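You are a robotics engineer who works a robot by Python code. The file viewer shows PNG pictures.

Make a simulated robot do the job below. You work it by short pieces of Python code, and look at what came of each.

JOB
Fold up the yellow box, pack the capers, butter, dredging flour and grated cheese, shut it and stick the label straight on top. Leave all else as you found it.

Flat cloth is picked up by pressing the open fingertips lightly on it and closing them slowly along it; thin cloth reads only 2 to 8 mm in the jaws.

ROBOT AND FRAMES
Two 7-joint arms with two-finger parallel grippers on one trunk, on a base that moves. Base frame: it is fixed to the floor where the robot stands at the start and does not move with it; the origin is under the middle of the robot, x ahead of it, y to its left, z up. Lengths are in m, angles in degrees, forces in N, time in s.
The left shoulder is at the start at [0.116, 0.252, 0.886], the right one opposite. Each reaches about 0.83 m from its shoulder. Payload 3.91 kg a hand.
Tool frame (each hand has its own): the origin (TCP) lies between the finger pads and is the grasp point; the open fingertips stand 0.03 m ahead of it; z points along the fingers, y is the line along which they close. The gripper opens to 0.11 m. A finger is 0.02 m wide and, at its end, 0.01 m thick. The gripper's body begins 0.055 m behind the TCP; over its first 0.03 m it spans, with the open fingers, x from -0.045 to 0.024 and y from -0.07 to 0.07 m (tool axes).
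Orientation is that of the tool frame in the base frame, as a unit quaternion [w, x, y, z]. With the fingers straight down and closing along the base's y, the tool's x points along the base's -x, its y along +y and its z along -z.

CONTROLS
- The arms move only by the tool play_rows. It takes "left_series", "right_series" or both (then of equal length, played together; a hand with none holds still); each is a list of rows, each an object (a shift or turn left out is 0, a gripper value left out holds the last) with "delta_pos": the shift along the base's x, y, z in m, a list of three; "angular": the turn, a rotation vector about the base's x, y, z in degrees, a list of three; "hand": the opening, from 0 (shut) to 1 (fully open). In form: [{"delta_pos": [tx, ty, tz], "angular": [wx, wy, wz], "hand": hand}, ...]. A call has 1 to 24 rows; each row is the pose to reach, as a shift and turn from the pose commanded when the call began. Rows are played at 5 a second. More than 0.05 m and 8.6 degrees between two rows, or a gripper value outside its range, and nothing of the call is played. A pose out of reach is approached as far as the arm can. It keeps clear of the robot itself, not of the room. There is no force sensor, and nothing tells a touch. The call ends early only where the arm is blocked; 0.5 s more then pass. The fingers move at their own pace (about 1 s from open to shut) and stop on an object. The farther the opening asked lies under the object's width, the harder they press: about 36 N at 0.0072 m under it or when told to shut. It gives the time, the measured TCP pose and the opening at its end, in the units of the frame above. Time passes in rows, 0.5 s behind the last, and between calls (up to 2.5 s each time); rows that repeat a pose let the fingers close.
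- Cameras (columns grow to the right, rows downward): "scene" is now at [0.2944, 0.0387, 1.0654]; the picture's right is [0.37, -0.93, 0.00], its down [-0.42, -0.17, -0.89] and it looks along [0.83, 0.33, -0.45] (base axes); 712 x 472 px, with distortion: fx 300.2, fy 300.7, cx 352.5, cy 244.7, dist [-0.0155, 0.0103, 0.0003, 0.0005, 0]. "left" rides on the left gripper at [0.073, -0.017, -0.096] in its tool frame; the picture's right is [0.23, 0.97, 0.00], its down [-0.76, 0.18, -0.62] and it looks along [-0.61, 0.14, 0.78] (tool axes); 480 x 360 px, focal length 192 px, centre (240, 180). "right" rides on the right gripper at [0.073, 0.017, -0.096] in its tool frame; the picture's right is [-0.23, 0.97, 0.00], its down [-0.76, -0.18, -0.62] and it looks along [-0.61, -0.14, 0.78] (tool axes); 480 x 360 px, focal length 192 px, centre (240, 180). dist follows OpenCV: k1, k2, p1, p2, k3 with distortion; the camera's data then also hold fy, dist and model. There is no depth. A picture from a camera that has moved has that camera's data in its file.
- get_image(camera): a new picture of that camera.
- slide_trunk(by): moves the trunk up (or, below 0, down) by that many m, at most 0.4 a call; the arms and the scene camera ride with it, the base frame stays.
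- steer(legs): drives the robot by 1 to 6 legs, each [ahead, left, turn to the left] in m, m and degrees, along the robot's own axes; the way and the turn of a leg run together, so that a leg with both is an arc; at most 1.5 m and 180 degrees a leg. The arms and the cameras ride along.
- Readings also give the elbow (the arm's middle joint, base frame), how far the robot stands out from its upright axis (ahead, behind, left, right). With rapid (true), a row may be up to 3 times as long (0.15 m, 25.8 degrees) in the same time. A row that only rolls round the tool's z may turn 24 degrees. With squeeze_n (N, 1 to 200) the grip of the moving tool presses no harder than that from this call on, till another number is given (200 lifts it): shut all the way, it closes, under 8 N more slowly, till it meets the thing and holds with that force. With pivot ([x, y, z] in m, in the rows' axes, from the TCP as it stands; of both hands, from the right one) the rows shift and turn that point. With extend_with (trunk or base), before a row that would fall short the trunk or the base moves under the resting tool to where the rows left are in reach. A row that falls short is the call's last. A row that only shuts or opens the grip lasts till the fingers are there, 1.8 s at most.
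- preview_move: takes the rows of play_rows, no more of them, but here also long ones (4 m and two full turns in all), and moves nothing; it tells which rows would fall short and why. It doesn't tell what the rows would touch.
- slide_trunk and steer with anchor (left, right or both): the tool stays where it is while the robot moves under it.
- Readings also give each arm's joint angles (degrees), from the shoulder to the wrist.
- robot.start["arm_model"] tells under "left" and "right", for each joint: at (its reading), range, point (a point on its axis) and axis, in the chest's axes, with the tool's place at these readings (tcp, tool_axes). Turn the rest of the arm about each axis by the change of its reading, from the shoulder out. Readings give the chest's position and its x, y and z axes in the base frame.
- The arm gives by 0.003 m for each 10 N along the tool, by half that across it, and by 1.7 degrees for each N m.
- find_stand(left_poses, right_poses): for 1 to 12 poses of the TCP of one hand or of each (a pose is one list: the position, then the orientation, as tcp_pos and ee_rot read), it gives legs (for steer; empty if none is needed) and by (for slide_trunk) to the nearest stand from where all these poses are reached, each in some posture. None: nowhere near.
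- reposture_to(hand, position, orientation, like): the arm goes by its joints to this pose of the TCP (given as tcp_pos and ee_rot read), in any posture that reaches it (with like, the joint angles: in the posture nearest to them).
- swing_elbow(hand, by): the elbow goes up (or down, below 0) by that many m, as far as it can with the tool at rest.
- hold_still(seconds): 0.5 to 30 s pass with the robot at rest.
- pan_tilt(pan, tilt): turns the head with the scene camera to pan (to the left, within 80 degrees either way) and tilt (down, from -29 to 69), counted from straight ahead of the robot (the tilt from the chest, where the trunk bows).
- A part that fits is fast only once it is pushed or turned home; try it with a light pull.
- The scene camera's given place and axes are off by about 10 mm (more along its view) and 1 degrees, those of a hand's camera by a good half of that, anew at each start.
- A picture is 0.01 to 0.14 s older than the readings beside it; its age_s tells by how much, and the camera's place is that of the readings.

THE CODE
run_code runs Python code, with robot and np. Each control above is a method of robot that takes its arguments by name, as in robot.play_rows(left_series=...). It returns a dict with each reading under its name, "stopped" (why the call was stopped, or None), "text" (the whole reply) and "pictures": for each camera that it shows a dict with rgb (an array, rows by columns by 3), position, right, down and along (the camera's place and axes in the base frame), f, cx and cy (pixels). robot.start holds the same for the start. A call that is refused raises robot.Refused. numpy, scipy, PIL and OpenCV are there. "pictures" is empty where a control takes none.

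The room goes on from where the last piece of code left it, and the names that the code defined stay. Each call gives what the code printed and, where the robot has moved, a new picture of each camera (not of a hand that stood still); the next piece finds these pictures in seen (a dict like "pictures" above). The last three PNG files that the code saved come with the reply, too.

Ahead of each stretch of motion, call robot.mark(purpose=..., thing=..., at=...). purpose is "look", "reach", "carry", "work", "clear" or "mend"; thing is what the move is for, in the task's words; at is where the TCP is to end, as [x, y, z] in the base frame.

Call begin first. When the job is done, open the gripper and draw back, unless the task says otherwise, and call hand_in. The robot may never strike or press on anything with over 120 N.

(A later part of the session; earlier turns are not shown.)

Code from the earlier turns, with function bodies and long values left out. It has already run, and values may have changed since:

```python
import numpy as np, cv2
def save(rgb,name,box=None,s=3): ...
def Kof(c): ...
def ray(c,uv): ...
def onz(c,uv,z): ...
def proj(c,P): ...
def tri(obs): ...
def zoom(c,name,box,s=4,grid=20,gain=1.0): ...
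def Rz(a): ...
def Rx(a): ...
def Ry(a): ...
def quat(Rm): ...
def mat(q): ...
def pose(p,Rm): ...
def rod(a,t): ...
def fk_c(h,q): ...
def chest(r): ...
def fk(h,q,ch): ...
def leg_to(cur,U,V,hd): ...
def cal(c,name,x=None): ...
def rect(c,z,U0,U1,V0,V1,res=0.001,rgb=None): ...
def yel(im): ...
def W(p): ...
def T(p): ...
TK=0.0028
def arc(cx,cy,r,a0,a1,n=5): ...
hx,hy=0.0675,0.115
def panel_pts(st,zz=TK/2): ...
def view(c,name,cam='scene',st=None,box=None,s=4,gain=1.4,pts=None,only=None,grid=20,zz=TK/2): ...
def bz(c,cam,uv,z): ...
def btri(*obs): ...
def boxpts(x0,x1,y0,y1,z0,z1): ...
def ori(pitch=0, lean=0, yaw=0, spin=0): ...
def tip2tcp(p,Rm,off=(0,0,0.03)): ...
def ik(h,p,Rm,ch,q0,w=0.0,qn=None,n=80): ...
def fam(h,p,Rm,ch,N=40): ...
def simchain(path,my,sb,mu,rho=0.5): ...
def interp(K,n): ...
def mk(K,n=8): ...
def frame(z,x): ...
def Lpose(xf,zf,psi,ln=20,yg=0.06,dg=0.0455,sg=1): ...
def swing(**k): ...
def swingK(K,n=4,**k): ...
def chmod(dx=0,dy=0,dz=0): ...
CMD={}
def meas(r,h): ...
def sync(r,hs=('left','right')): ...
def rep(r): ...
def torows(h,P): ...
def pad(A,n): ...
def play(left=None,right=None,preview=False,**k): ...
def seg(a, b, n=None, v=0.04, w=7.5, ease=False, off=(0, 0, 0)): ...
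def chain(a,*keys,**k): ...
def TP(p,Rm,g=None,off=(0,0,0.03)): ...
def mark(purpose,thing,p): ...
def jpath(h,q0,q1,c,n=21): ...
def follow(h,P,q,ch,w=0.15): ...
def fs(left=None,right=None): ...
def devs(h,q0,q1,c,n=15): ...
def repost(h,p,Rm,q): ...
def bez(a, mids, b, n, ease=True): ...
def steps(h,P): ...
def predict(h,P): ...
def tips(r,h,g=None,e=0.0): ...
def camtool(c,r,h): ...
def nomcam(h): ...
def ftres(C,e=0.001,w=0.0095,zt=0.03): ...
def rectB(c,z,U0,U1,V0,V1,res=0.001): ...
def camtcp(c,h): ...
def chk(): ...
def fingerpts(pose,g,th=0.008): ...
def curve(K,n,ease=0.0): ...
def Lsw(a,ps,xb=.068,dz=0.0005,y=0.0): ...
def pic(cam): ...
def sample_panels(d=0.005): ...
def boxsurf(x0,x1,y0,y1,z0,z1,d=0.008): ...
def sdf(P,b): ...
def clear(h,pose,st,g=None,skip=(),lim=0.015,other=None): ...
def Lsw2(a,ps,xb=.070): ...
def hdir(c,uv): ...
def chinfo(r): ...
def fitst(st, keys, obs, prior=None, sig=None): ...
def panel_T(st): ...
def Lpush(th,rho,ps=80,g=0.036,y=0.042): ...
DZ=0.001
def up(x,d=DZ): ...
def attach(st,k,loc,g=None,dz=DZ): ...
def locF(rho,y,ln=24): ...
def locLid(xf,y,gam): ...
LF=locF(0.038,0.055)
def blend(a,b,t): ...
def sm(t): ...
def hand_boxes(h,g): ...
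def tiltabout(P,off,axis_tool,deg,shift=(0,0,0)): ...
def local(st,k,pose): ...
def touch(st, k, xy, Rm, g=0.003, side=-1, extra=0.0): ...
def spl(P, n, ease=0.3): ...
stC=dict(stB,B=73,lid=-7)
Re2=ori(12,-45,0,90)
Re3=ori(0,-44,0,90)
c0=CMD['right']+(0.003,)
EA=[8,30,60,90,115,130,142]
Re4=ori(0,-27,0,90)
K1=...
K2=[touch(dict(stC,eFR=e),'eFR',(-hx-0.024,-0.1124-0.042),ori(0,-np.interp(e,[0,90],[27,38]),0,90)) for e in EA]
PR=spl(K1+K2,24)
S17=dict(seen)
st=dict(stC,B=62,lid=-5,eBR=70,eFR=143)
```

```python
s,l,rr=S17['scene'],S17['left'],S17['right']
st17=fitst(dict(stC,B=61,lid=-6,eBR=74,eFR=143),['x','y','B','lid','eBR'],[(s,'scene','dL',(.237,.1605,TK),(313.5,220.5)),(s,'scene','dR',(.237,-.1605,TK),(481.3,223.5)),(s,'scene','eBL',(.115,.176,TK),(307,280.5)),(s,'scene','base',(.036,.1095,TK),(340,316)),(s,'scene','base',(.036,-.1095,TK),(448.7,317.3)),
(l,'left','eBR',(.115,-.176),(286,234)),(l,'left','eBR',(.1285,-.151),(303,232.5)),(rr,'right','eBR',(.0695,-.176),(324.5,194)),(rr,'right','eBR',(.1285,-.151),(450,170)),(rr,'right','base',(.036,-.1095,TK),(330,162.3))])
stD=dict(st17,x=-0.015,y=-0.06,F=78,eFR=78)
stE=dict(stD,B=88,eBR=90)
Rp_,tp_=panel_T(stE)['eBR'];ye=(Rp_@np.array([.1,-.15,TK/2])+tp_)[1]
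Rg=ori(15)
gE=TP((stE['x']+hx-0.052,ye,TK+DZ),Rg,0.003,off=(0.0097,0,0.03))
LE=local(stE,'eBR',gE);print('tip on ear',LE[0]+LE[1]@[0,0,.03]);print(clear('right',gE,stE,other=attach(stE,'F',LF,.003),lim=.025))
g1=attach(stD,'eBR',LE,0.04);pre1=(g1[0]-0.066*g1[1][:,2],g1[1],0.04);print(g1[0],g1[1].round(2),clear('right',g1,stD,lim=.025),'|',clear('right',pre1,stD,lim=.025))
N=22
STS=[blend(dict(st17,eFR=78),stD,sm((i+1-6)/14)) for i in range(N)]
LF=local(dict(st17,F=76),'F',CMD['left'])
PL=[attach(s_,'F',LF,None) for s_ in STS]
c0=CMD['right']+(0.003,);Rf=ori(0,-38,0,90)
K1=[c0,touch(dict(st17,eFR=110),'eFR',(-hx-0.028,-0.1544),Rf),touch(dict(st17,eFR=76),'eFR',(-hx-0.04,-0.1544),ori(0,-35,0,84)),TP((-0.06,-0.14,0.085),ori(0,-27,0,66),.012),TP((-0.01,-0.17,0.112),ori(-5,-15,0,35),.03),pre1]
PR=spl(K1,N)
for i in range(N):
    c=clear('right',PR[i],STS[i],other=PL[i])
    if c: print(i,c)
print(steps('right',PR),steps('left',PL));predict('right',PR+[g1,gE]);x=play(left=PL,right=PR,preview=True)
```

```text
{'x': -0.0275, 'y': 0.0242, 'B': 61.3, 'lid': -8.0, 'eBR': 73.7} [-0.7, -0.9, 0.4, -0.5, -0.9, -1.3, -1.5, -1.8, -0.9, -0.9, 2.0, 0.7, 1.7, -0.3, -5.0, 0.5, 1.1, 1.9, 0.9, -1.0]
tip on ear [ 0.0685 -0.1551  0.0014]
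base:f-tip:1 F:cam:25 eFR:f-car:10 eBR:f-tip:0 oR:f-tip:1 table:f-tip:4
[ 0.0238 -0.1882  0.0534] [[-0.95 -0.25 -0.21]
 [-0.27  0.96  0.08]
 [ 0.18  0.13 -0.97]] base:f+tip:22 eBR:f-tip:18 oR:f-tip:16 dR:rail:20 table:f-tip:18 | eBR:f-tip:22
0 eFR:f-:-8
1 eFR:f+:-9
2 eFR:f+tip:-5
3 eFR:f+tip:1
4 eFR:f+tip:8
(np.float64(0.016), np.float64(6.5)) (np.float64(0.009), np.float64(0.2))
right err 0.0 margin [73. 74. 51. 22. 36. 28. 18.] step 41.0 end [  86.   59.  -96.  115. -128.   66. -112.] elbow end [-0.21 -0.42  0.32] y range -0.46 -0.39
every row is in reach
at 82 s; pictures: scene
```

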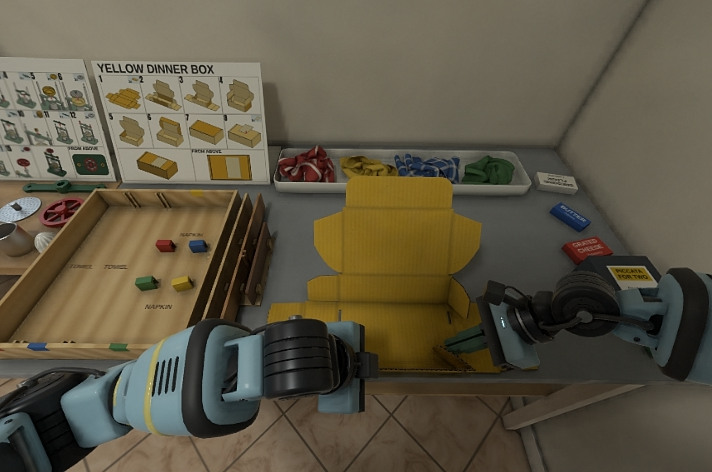

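```python
mark('reach','yellow box back right ear',g1[0]);r=play(left=PL,right=PR)
S18=dict(seen)
view(S18['right'],'b.png','right',st=stD,box=(60,0,420,240),s=4.5,gain=2.0)
view(S18['scene'],'a.png',st=stD,box=(290,170,610,400),s=5,gain=1.6)
```

```text
t 86.5 stopped None
  left tcp [-0.0987  0.0061  0.0696] tip [-0.0928 -0.0061  0.0428] err mm [-0.8  1.   1.4] deg [-0.1 -0.2  0.4] gap 0.0024 
     q [60.2, 8.3, -73.9, 110.1, 35.4, -83.9, -8.5] elbow [-0.18  0.38  0.16]
  right tcp [ 0.0368 -0.1913  0.1165] tip [ 0.0302 -0.1889  0.0873] err mm [-1.1  2.3 -1.2] deg [-0.3  0.2 -0.1] gap 0.0398 
     q [101.4, 51.7, -96.7, 92.4, -83.4, 83.8, -153.7] elbow [-0.16 -0.39  0.37]
at 87 s; pictures: scene, right, left, b.png, a.png
```

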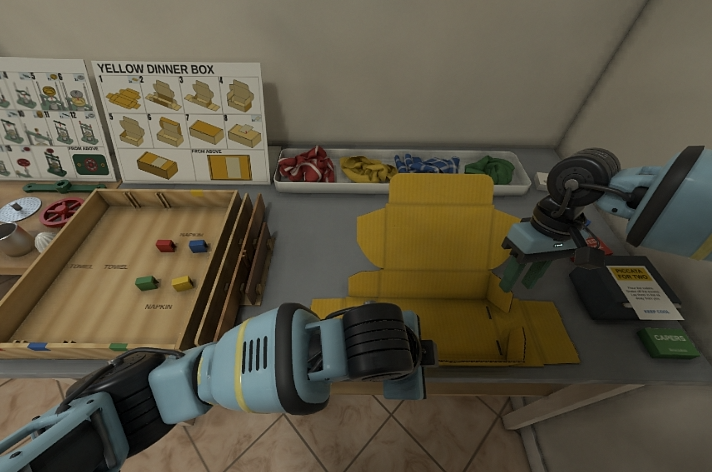

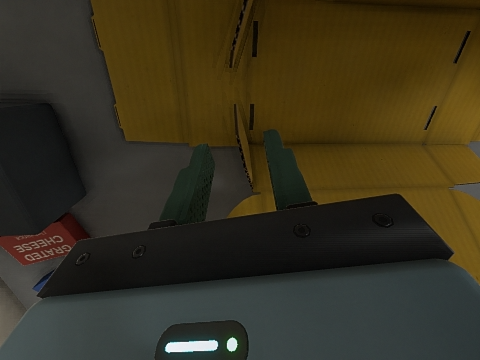

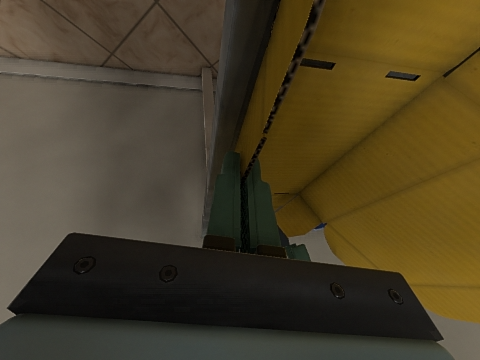

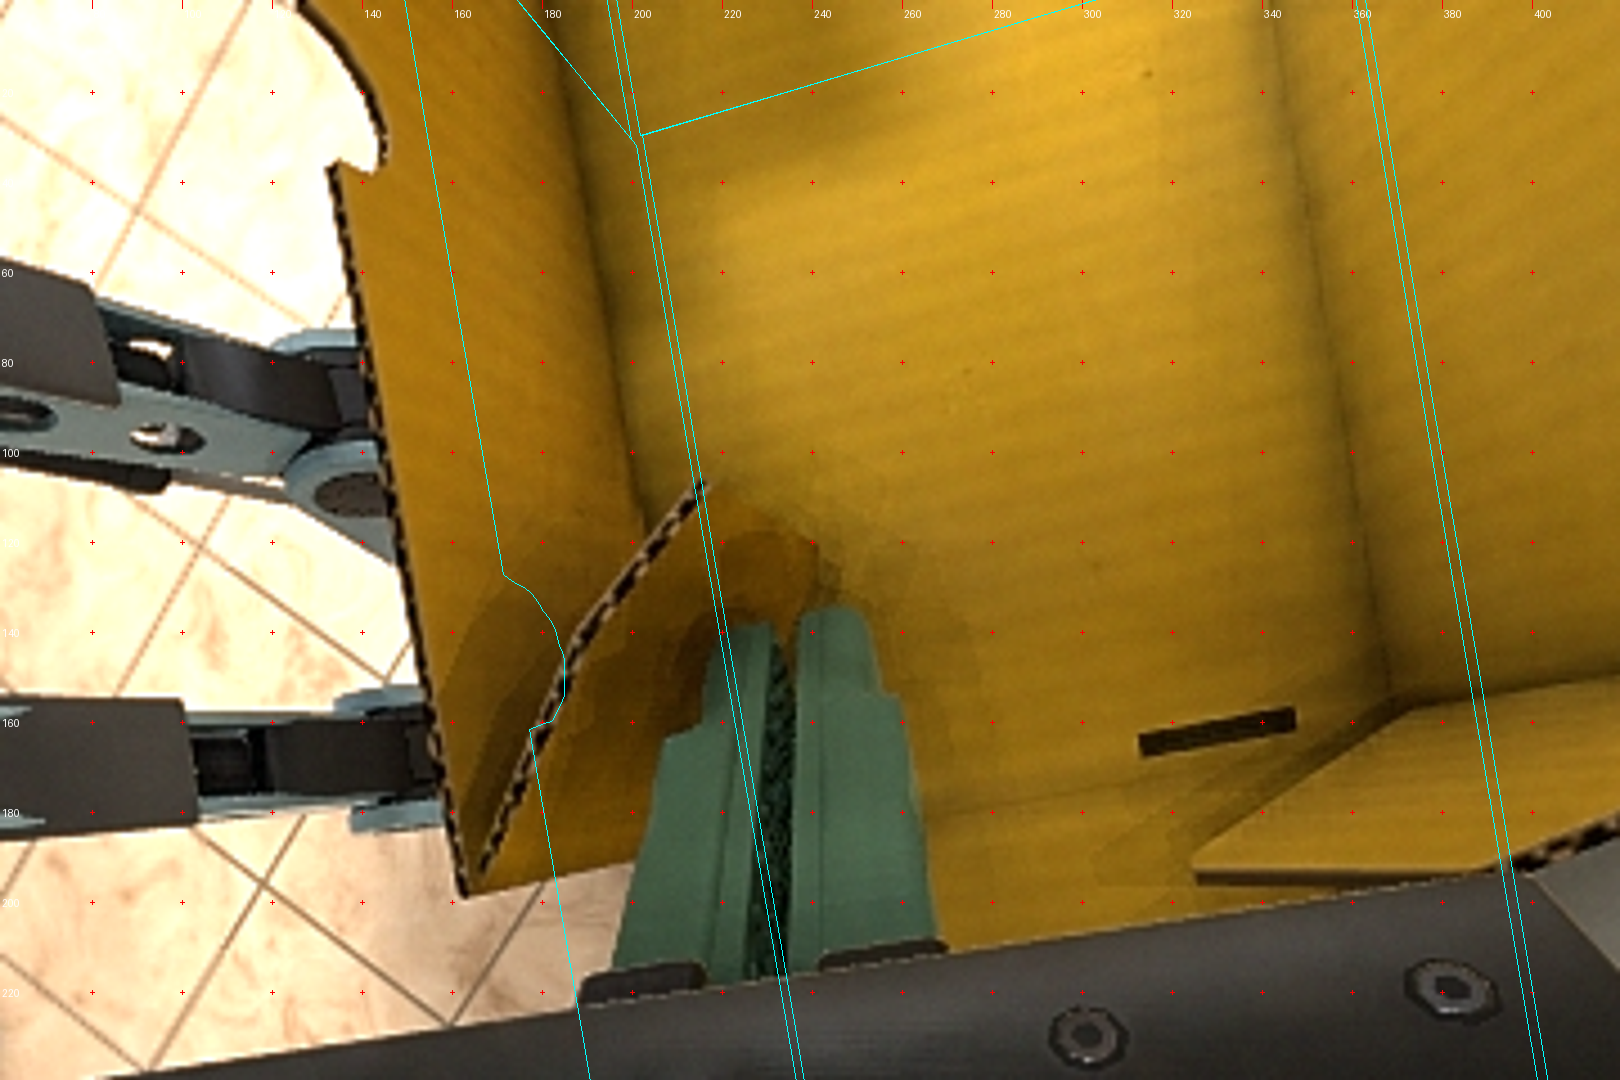

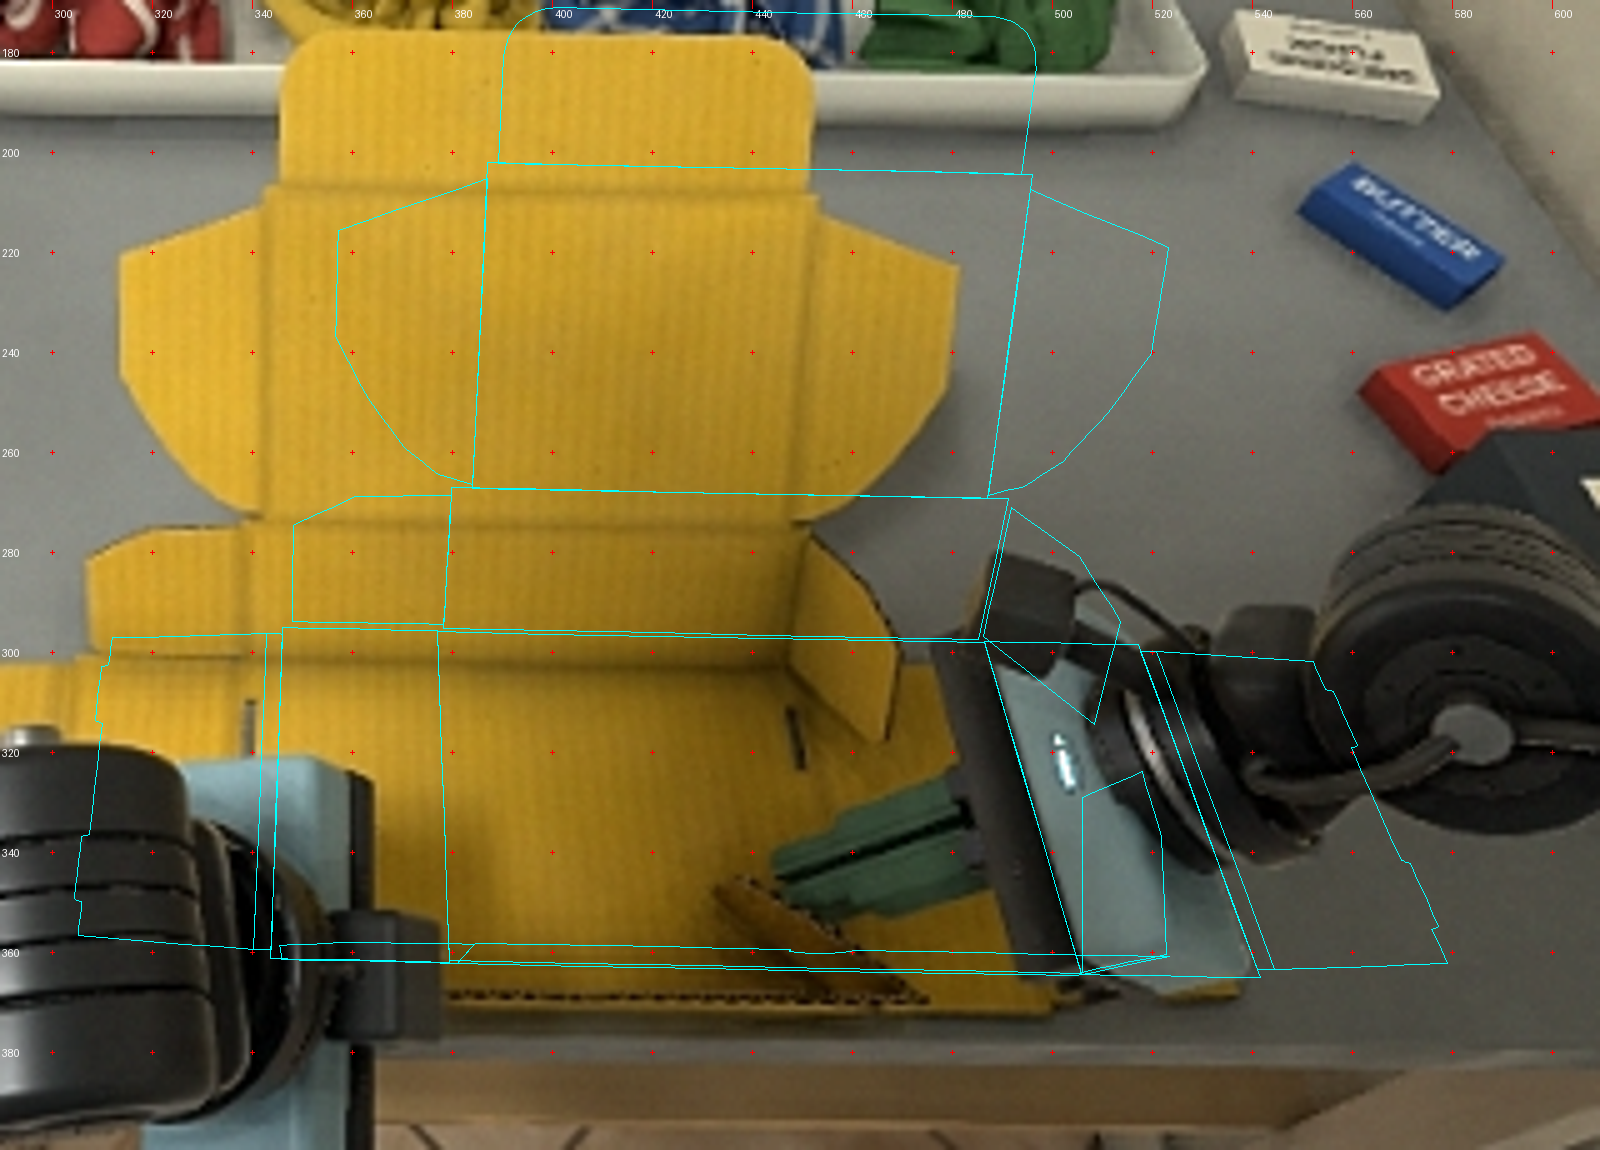

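```python
def snap(): return {k:pic(k) for k in ('scene','left','right')}
S18=snap()
view(S18['right'],'b.png','right',st=stD,box=(80,0,480,240),s=4.2,gain=2.0)
view(S18['scene'],'a.png',st=stD,box=(290,170,610,400),s=5,gain=1.6)
```

```text
at 87 s; pictures: b.png, a.png
```

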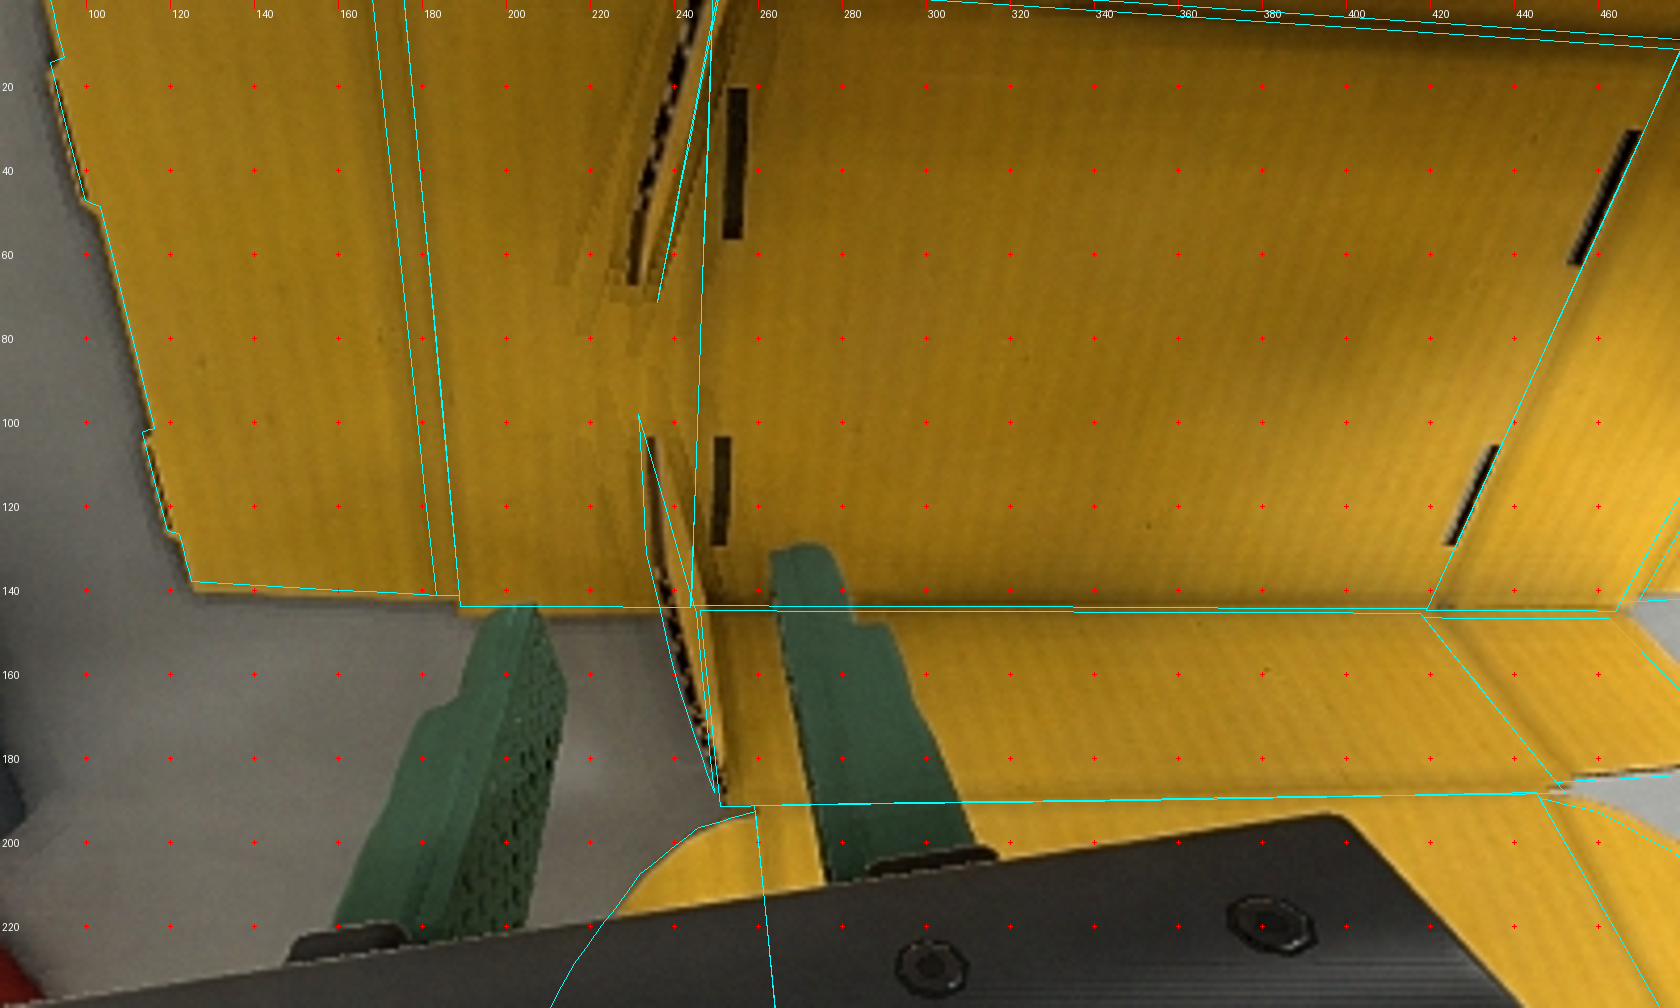

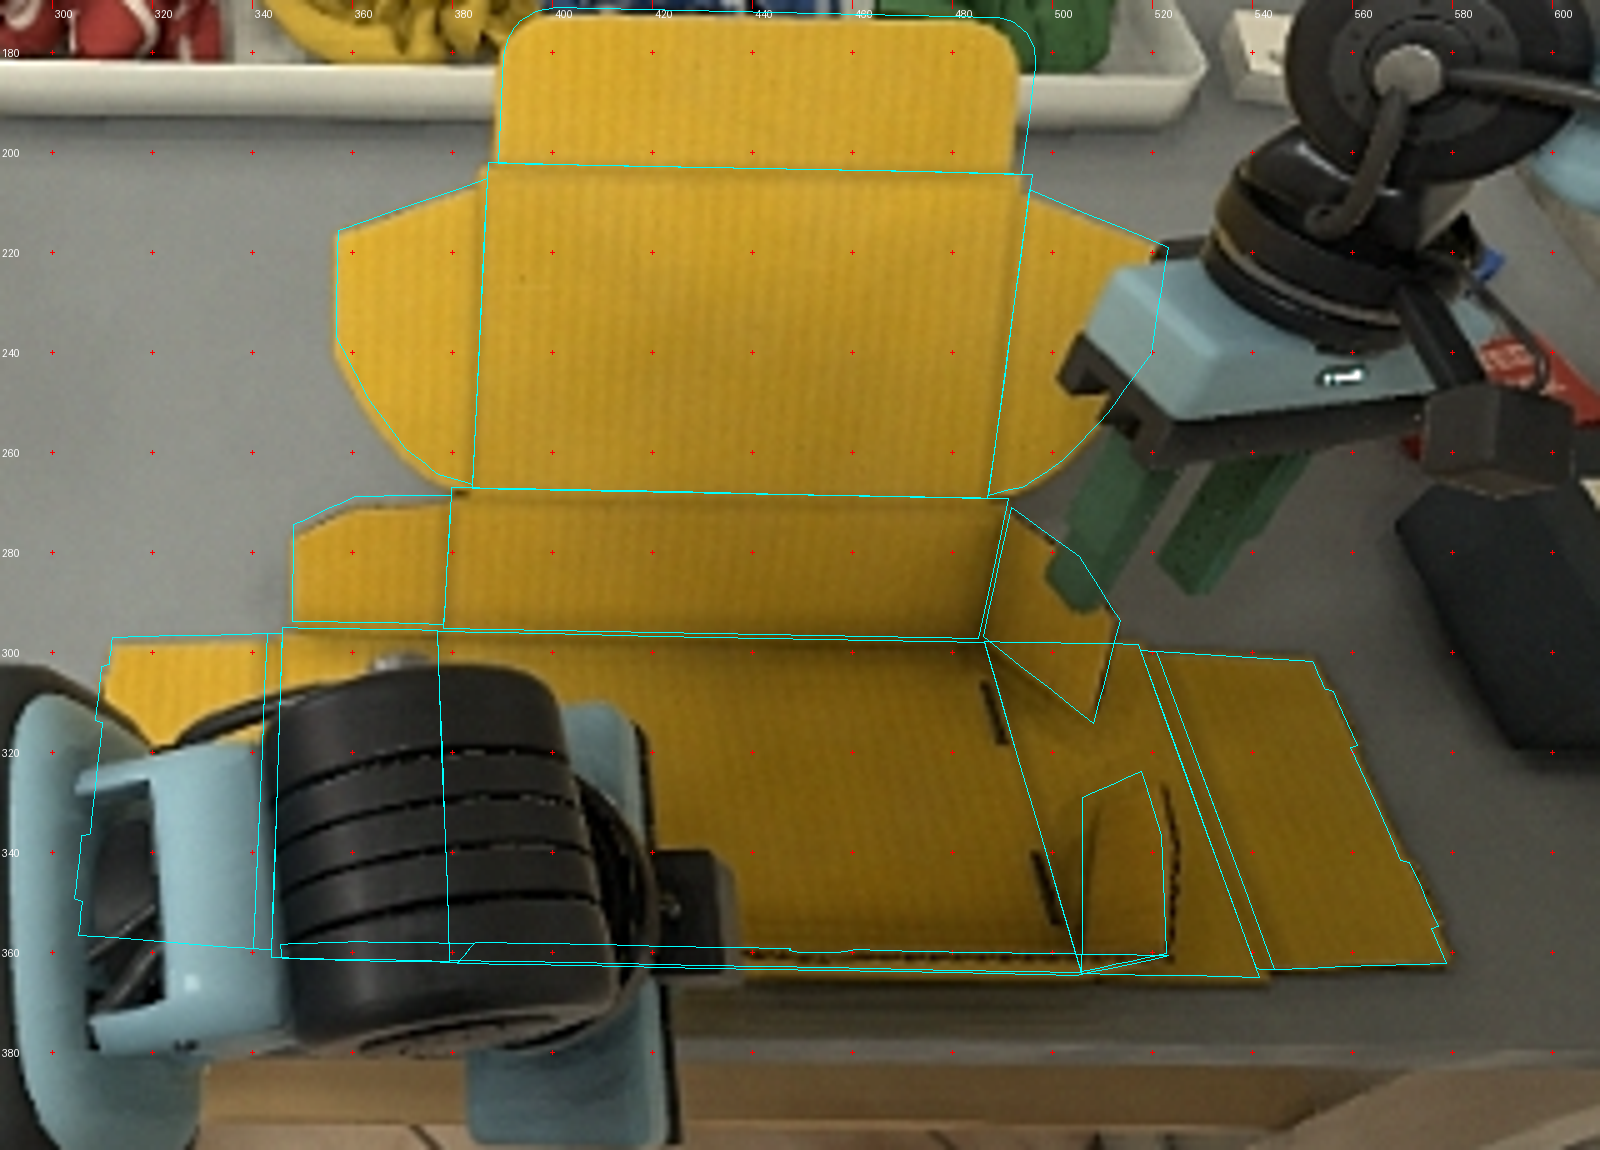

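```python
stD=dict(stD,B=60,eBR=74.5,y=-0.0595,x=-0.0152,eFR=75)
g1=attach(stD,'eBR',LE,0.016)
PR=seg(CMD['right']+(0.04,),g1,n=6,ease=True);PR=[x[:2]+(g,) for x,g in zip(PR,(.04,.04,.036,.03,.022,.012))]+[g1[:2]+(0.0,)]
BK=curve([(60,74.5),(74,83),(88.5,90)],8,ease=0.8)
PR+=[attach(dict(stD,B=b,eBR=e),'eBR',LE,0.0,dz=DZ-0.0015*sm((b-78)/10)) for b,e in BK]
print(steps('right',PR));x=play(right=PR,preview=True)
if 'every row' in x['text']:
    mark('work','yellow box: hold the back wall upright',PR[-1][0]);r=play(right=PR,squeeze_n=25)
```

```text
(np.float64(0.016), np.float64(5.6))
every row is in reach
t 90.3 stopped None
  left tcp [-0.0975  0.0048  0.0681] tip [-0.0914 -0.0074  0.0414] err mm [ 0.4 -0.2 -0.1] deg [-0.1 -0.7  0.4] gap 0.0024 
     q [60.2, 8.4, -74.1, 110.0, 35.0, -83.7, -8.6] elbow [-0.18  0.38  0.16]
  right tcp [ 0.0023 -0.1719  0.036 ] tip [ 0.0097 -0.1717  0.0069] err mm [0.7 1.4 2.7] deg [0.1 1.4 0.8] gap 0.0026 
     q [91.5, 58.0, -102.4, 114.7, -124.9, 63.7, -112.0] elbow [-0.19 -0.41  0.34]
at 90 s; pictures: scene, right
```

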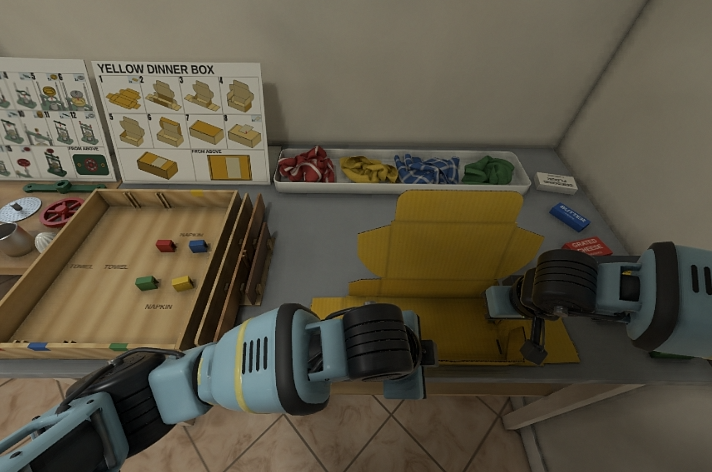

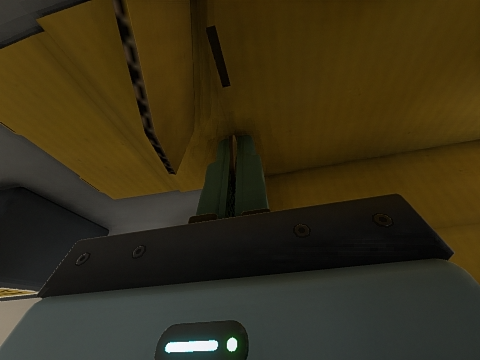

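```python
S19=snap();stE=dict(stD,B=86,eBR=90,lid=-7)
view(S19['left'],'c.png','left',st=stE,box=(180,0,480,280),s=4,gain=1.6)
view(S19['scene'],'a.png',st=stE,box=(290,170,610,400),s=5,gain=1.6)
view(S19['right'],'b.png','right',st=stE,box=(0,0,480,240),s=3.5,gain=2.4)
```

```text
at 90 s; pictures: c.png, a.png, b.png
```

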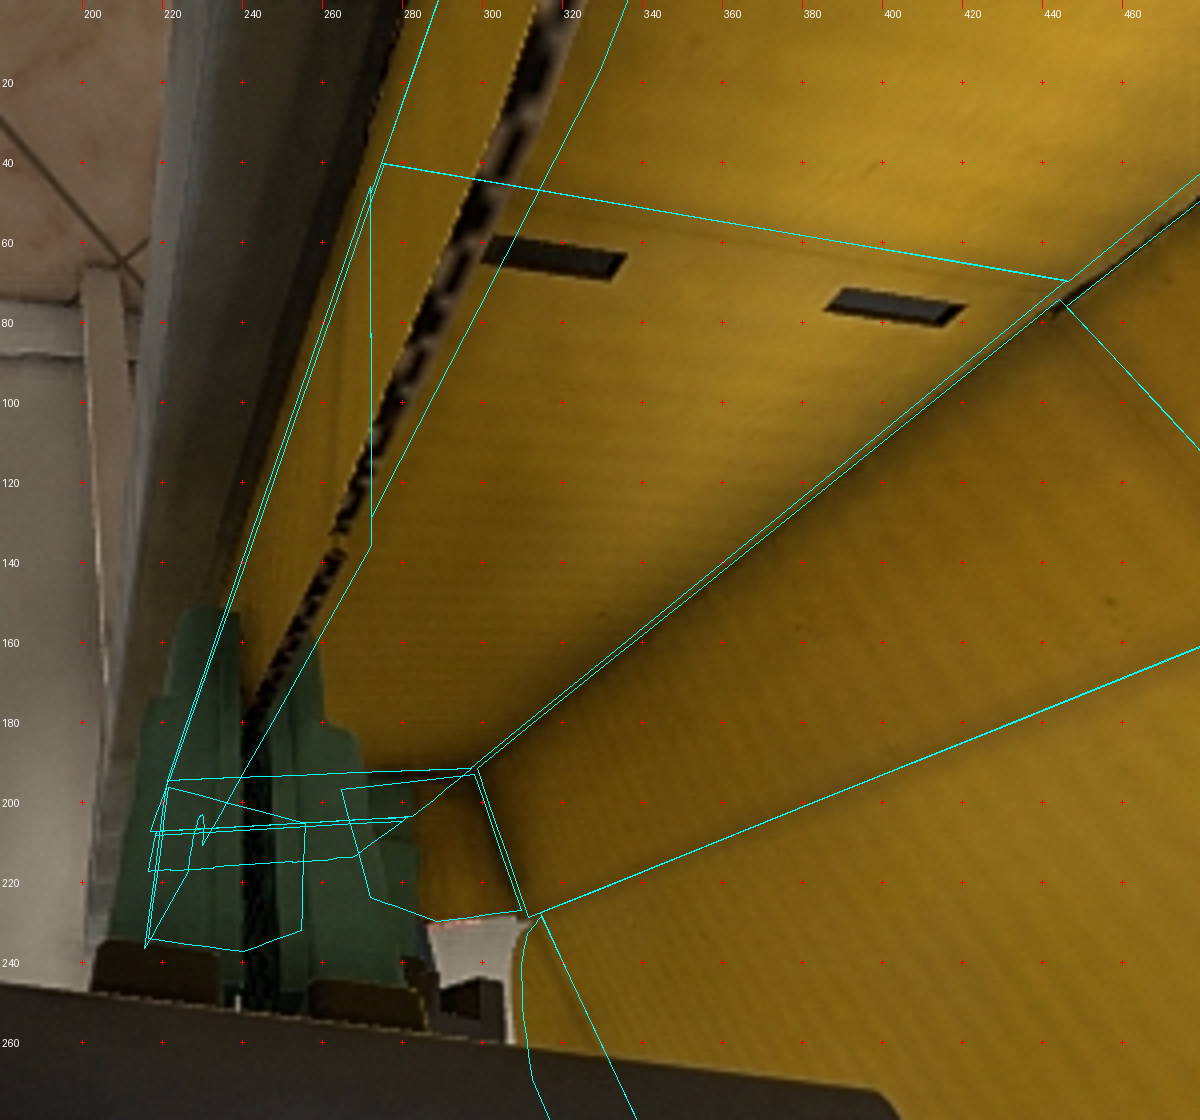

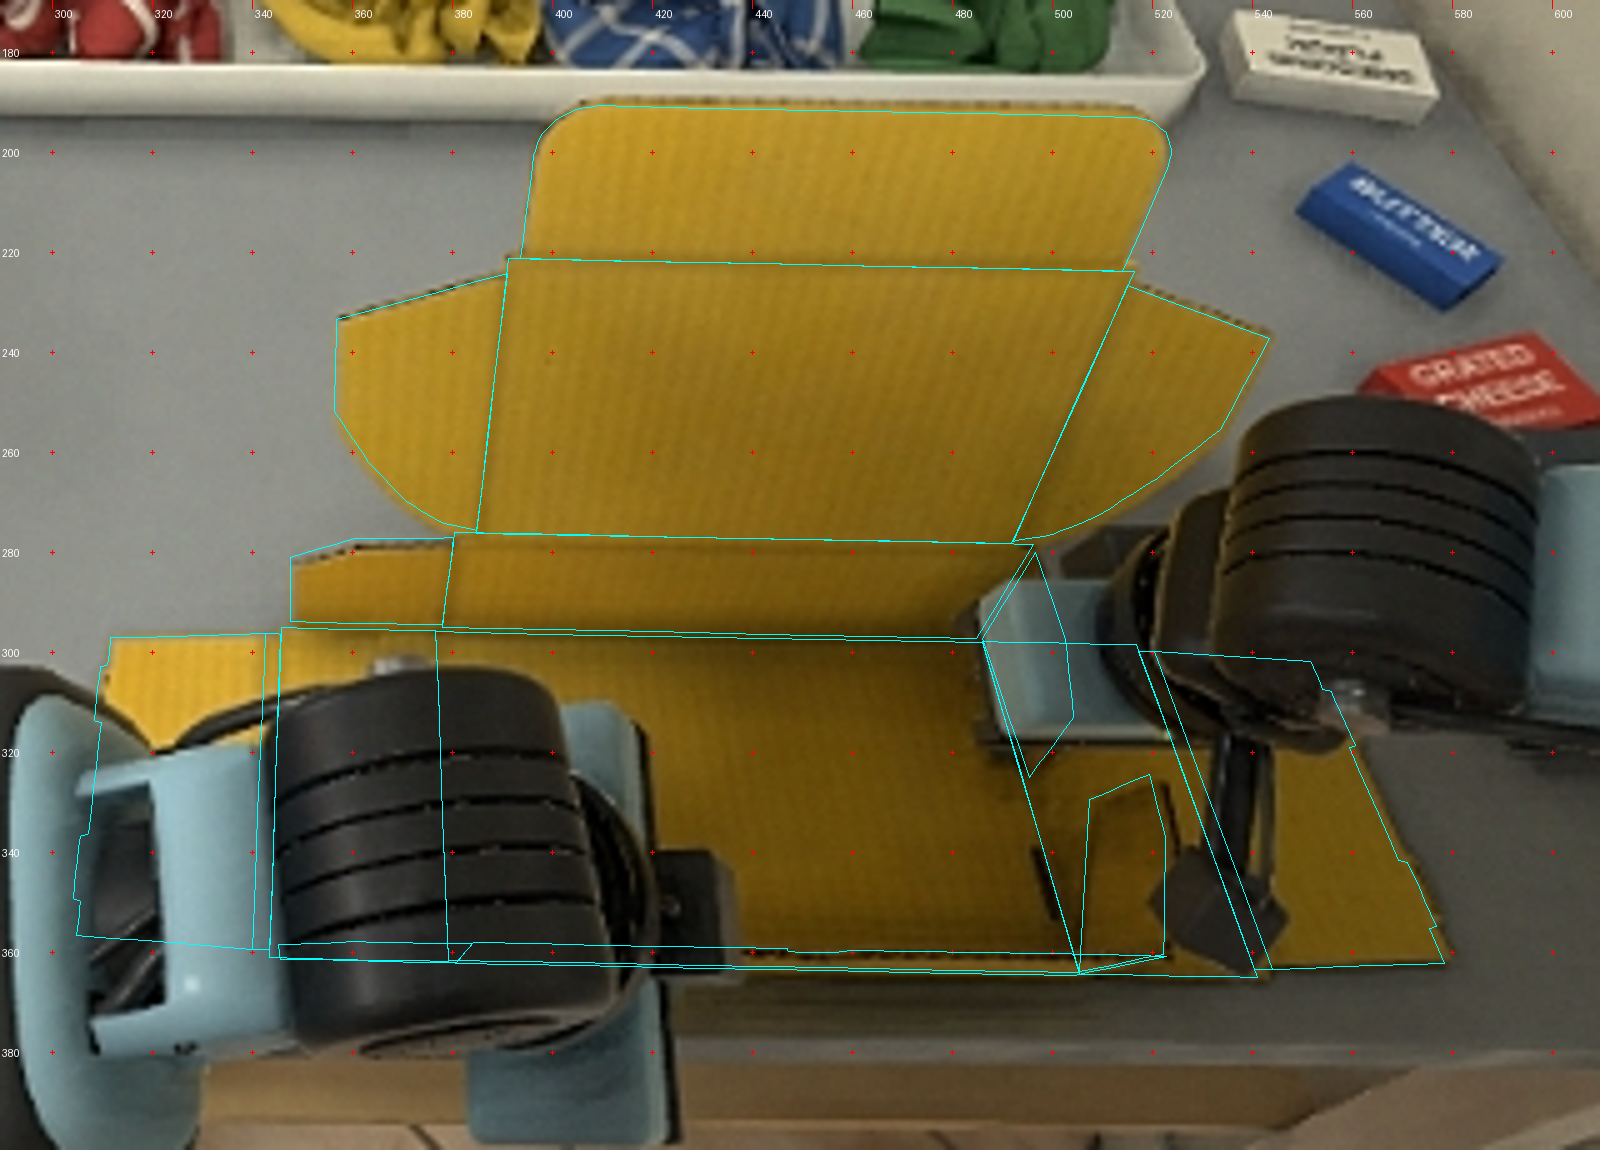

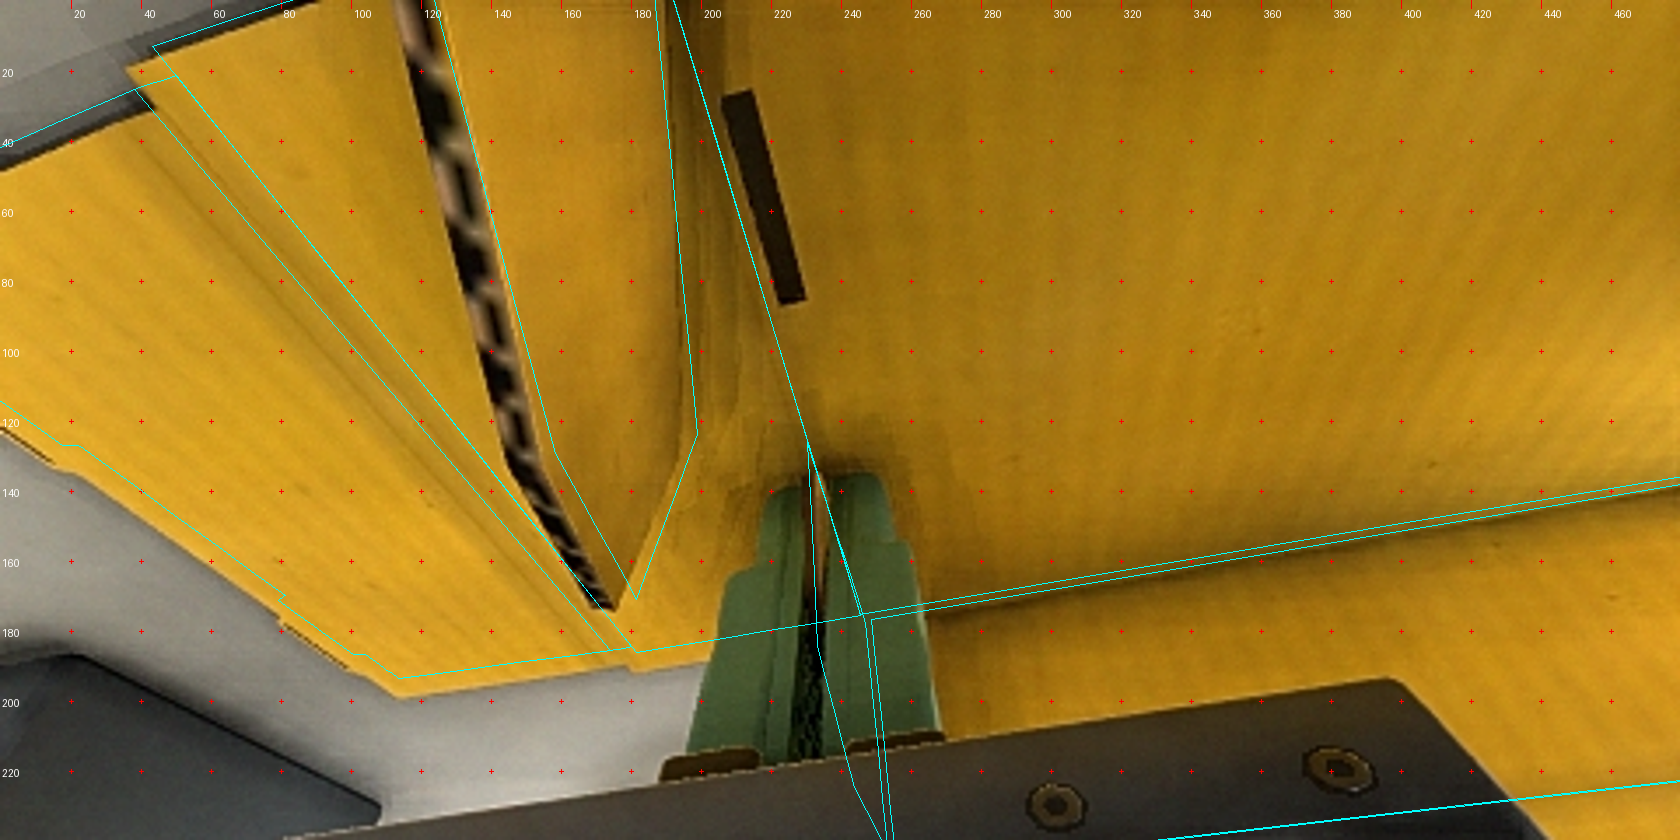

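```python
def touch1(st,k,xy,Rm,g,fg,side=-1,extra=0.0):
    Rp,tp=panel_T(st)[k];m=Rp[:,2]*side;c=Rp@np.array([xy[0],xy[1],0 if side<0 else TK])+tp+[0,0,DZ]
    ml=Rm.T@m;sup=abs(ml[0])*.0095+abs(ml[1])*.0043+abs(ml[2])*.005
    return TP(c+m*(sup-extra),Rm,g,off=(0,fg*(g/2+.0043),0.025))
stE=dict(stE,x=-0.0148,y=-0.0605,F=80)
c0=CMD['left']+(0.003,)
Rl=ori(4,28,0,90)
K1=[c0[:2]+(0.02,),TP((-0.092,0.05,0.038),ori(10,25,0,90),0.045),TP((-0.098,0.125,0.030),Rl,0.05),TP((-0.133,0.136,0.026),Rl,0.052),TP((-0.150,0.112,0.024),Rl,0.055)]
EA=[(8,80,.058),(30,83,.062),(60,86,.066),(90,86,.066),(115,85,.056),(130,86,.043),(141,87,.031)]
K2=[touch1(dict(stE,eFL=e,F=f),'eFL',(-hx-0.02,0.1124+0.042),ori(0,np.interp(e,[0,90],[28,33]),0,90),g,1) for e,f,g in EA]
Rpose=CMD['right']+(.003,)
for x in spl(K1,12): print(x[0].round(3),clear('left',x,stE,other=Rpose))
for (e,f,g),x in zip(EA,K2): print(e,(x[0]+x[1]@[0,0,.03]).round(3),clear('left',x,dict(stE,eFL=e,F=f),other=Rpose,lim=.02))
PL=[c0[:2]+(0.02,)]+spl(K1+K2,23);print(steps('left',PL));predict('left',PL);x=play(left=PL,preview=True)
```

```text
[-0.098  0.018  0.068] F:f+:10
[-0.097  0.033  0.067] F:f+:13
[-0.097  0.05   0.066] 
[-0.097  0.068  0.064] 
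[-0.097  0.089  0.063] 
[-0.098  0.111  0.06 ] 
[-0.099  0.13   0.058] 
[-0.101  0.141  0.056] eFL:f+tip:14
[-0.119  0.148  0.054] eFL:f+tip:9
[-0.136  0.15   0.052] eFL:f+tip:15
[-0.146  0.141  0.051] 
[-0.152  0.126  0.05 ] 
8 [-0.122  0.092  0.019] eFL:f+:-7 oL:f+tip:11 table:f+tip:14
30 [-0.109  0.092  0.021] eFL:f+:-2 oL:f+tip:13 table:f+tip:16
60 [-0.092  0.083  0.022] eFL:f+tip:-0 oL:f+tip:14 table:f+tip:16
90 [-0.079  0.063  0.022] eFL:f+tip:-0 oL:f+tip:14 table:f+tip:17
115 [-0.072  0.044  0.023] base:f+tip:15 F:f-:11 eFL:f+tip:1 oL:f+tip:15 table:f+tip:18
130 [-0.069  0.033  0.022] base:f+tip:14 F:f-:0 eFL:f+tip:0 oL:f+tip:19 table:f+tip:17
141 [-0.067  0.025  0.021] base:f-tip:13 F:f-:-6 eFL:f-:-4 table:f+tip:16
(np.float64(0.019), np.float64(2.4))
left err 0.0 margin [102.  32.  67.  16. 104.  33. 156.] step 5.0 end [ 68.  19. -77. 103.  60. -64. -16.] elbow end [-0.16  0.44  0.19] y range 0.38 0.54
every row is in reach
at 90 s; pictures: scene
```

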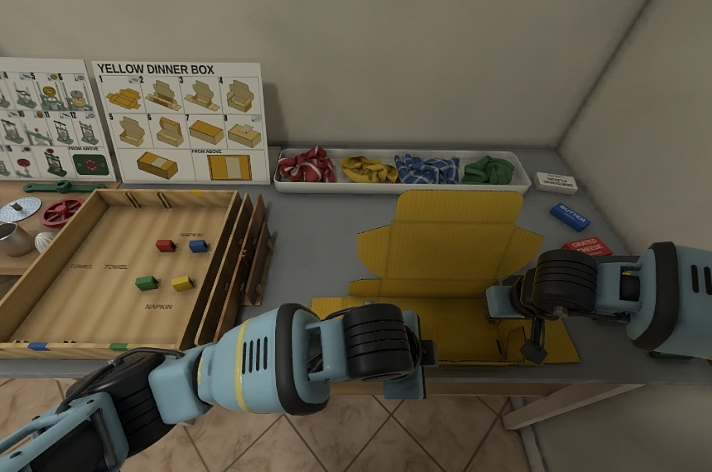

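```python
EA=[(8,80,.058),(30,83,.062),(60,86,.066),(90,86,.066),(115,85,.057),(130,86,.046),(141,87,.0362)]
K2=[touch1(dict(stE,eFL=e,F=f),'eFL',(-hx-0.02,0.1124+0.042),ori(0,np.interp(e,[0,90],[28,33]),0,90),g,1) for e,f,g in EA]
PL=[c0[:2]+(0.02,)]+spl(K1+K2,23)
mark('work','yellow box: fold the front left ear',PL[-1][0]);r=play(left=PL,squeeze_n=10)
S20=snap();st=dict(stE,eFL=141,F=87)
view(S20['left'],'c.png','left',st=st,box=(120,0,480,260),s=4,gain=1.8)
view(S20['scene'],'a.png',st=st,box=(290,170,610,400),s=5,gain=1.6)
```

```text
t 95.8 stopped None
  left tcp [-0.0697  0.0416  0.0481] tip [-0.0697  0.0253  0.0229] err mm [-0.3  0.6  1.5] deg [0.  0.1 0.2] gap 0.0512 
     q [57.8, 15.8, -65.9, 103.6, 54.2, -72.8, -21.2] elbow [-0.2   0.42  0.16]
  right tcp [ 0.0042 -0.1709  0.0365] tip [ 0.0116 -0.1709  0.0074] err mm [2.5 2.4 3.2] deg [ 0.1  1.2 -0.1] gap 0.0028 
     q [91.4, 57.9, -102.3, 114.7, -125.4, 63.9, -110.9] elbow [-0.19 -0.42  0.34]
at 96 s; pictures: scene, left, c.png, a.png
```

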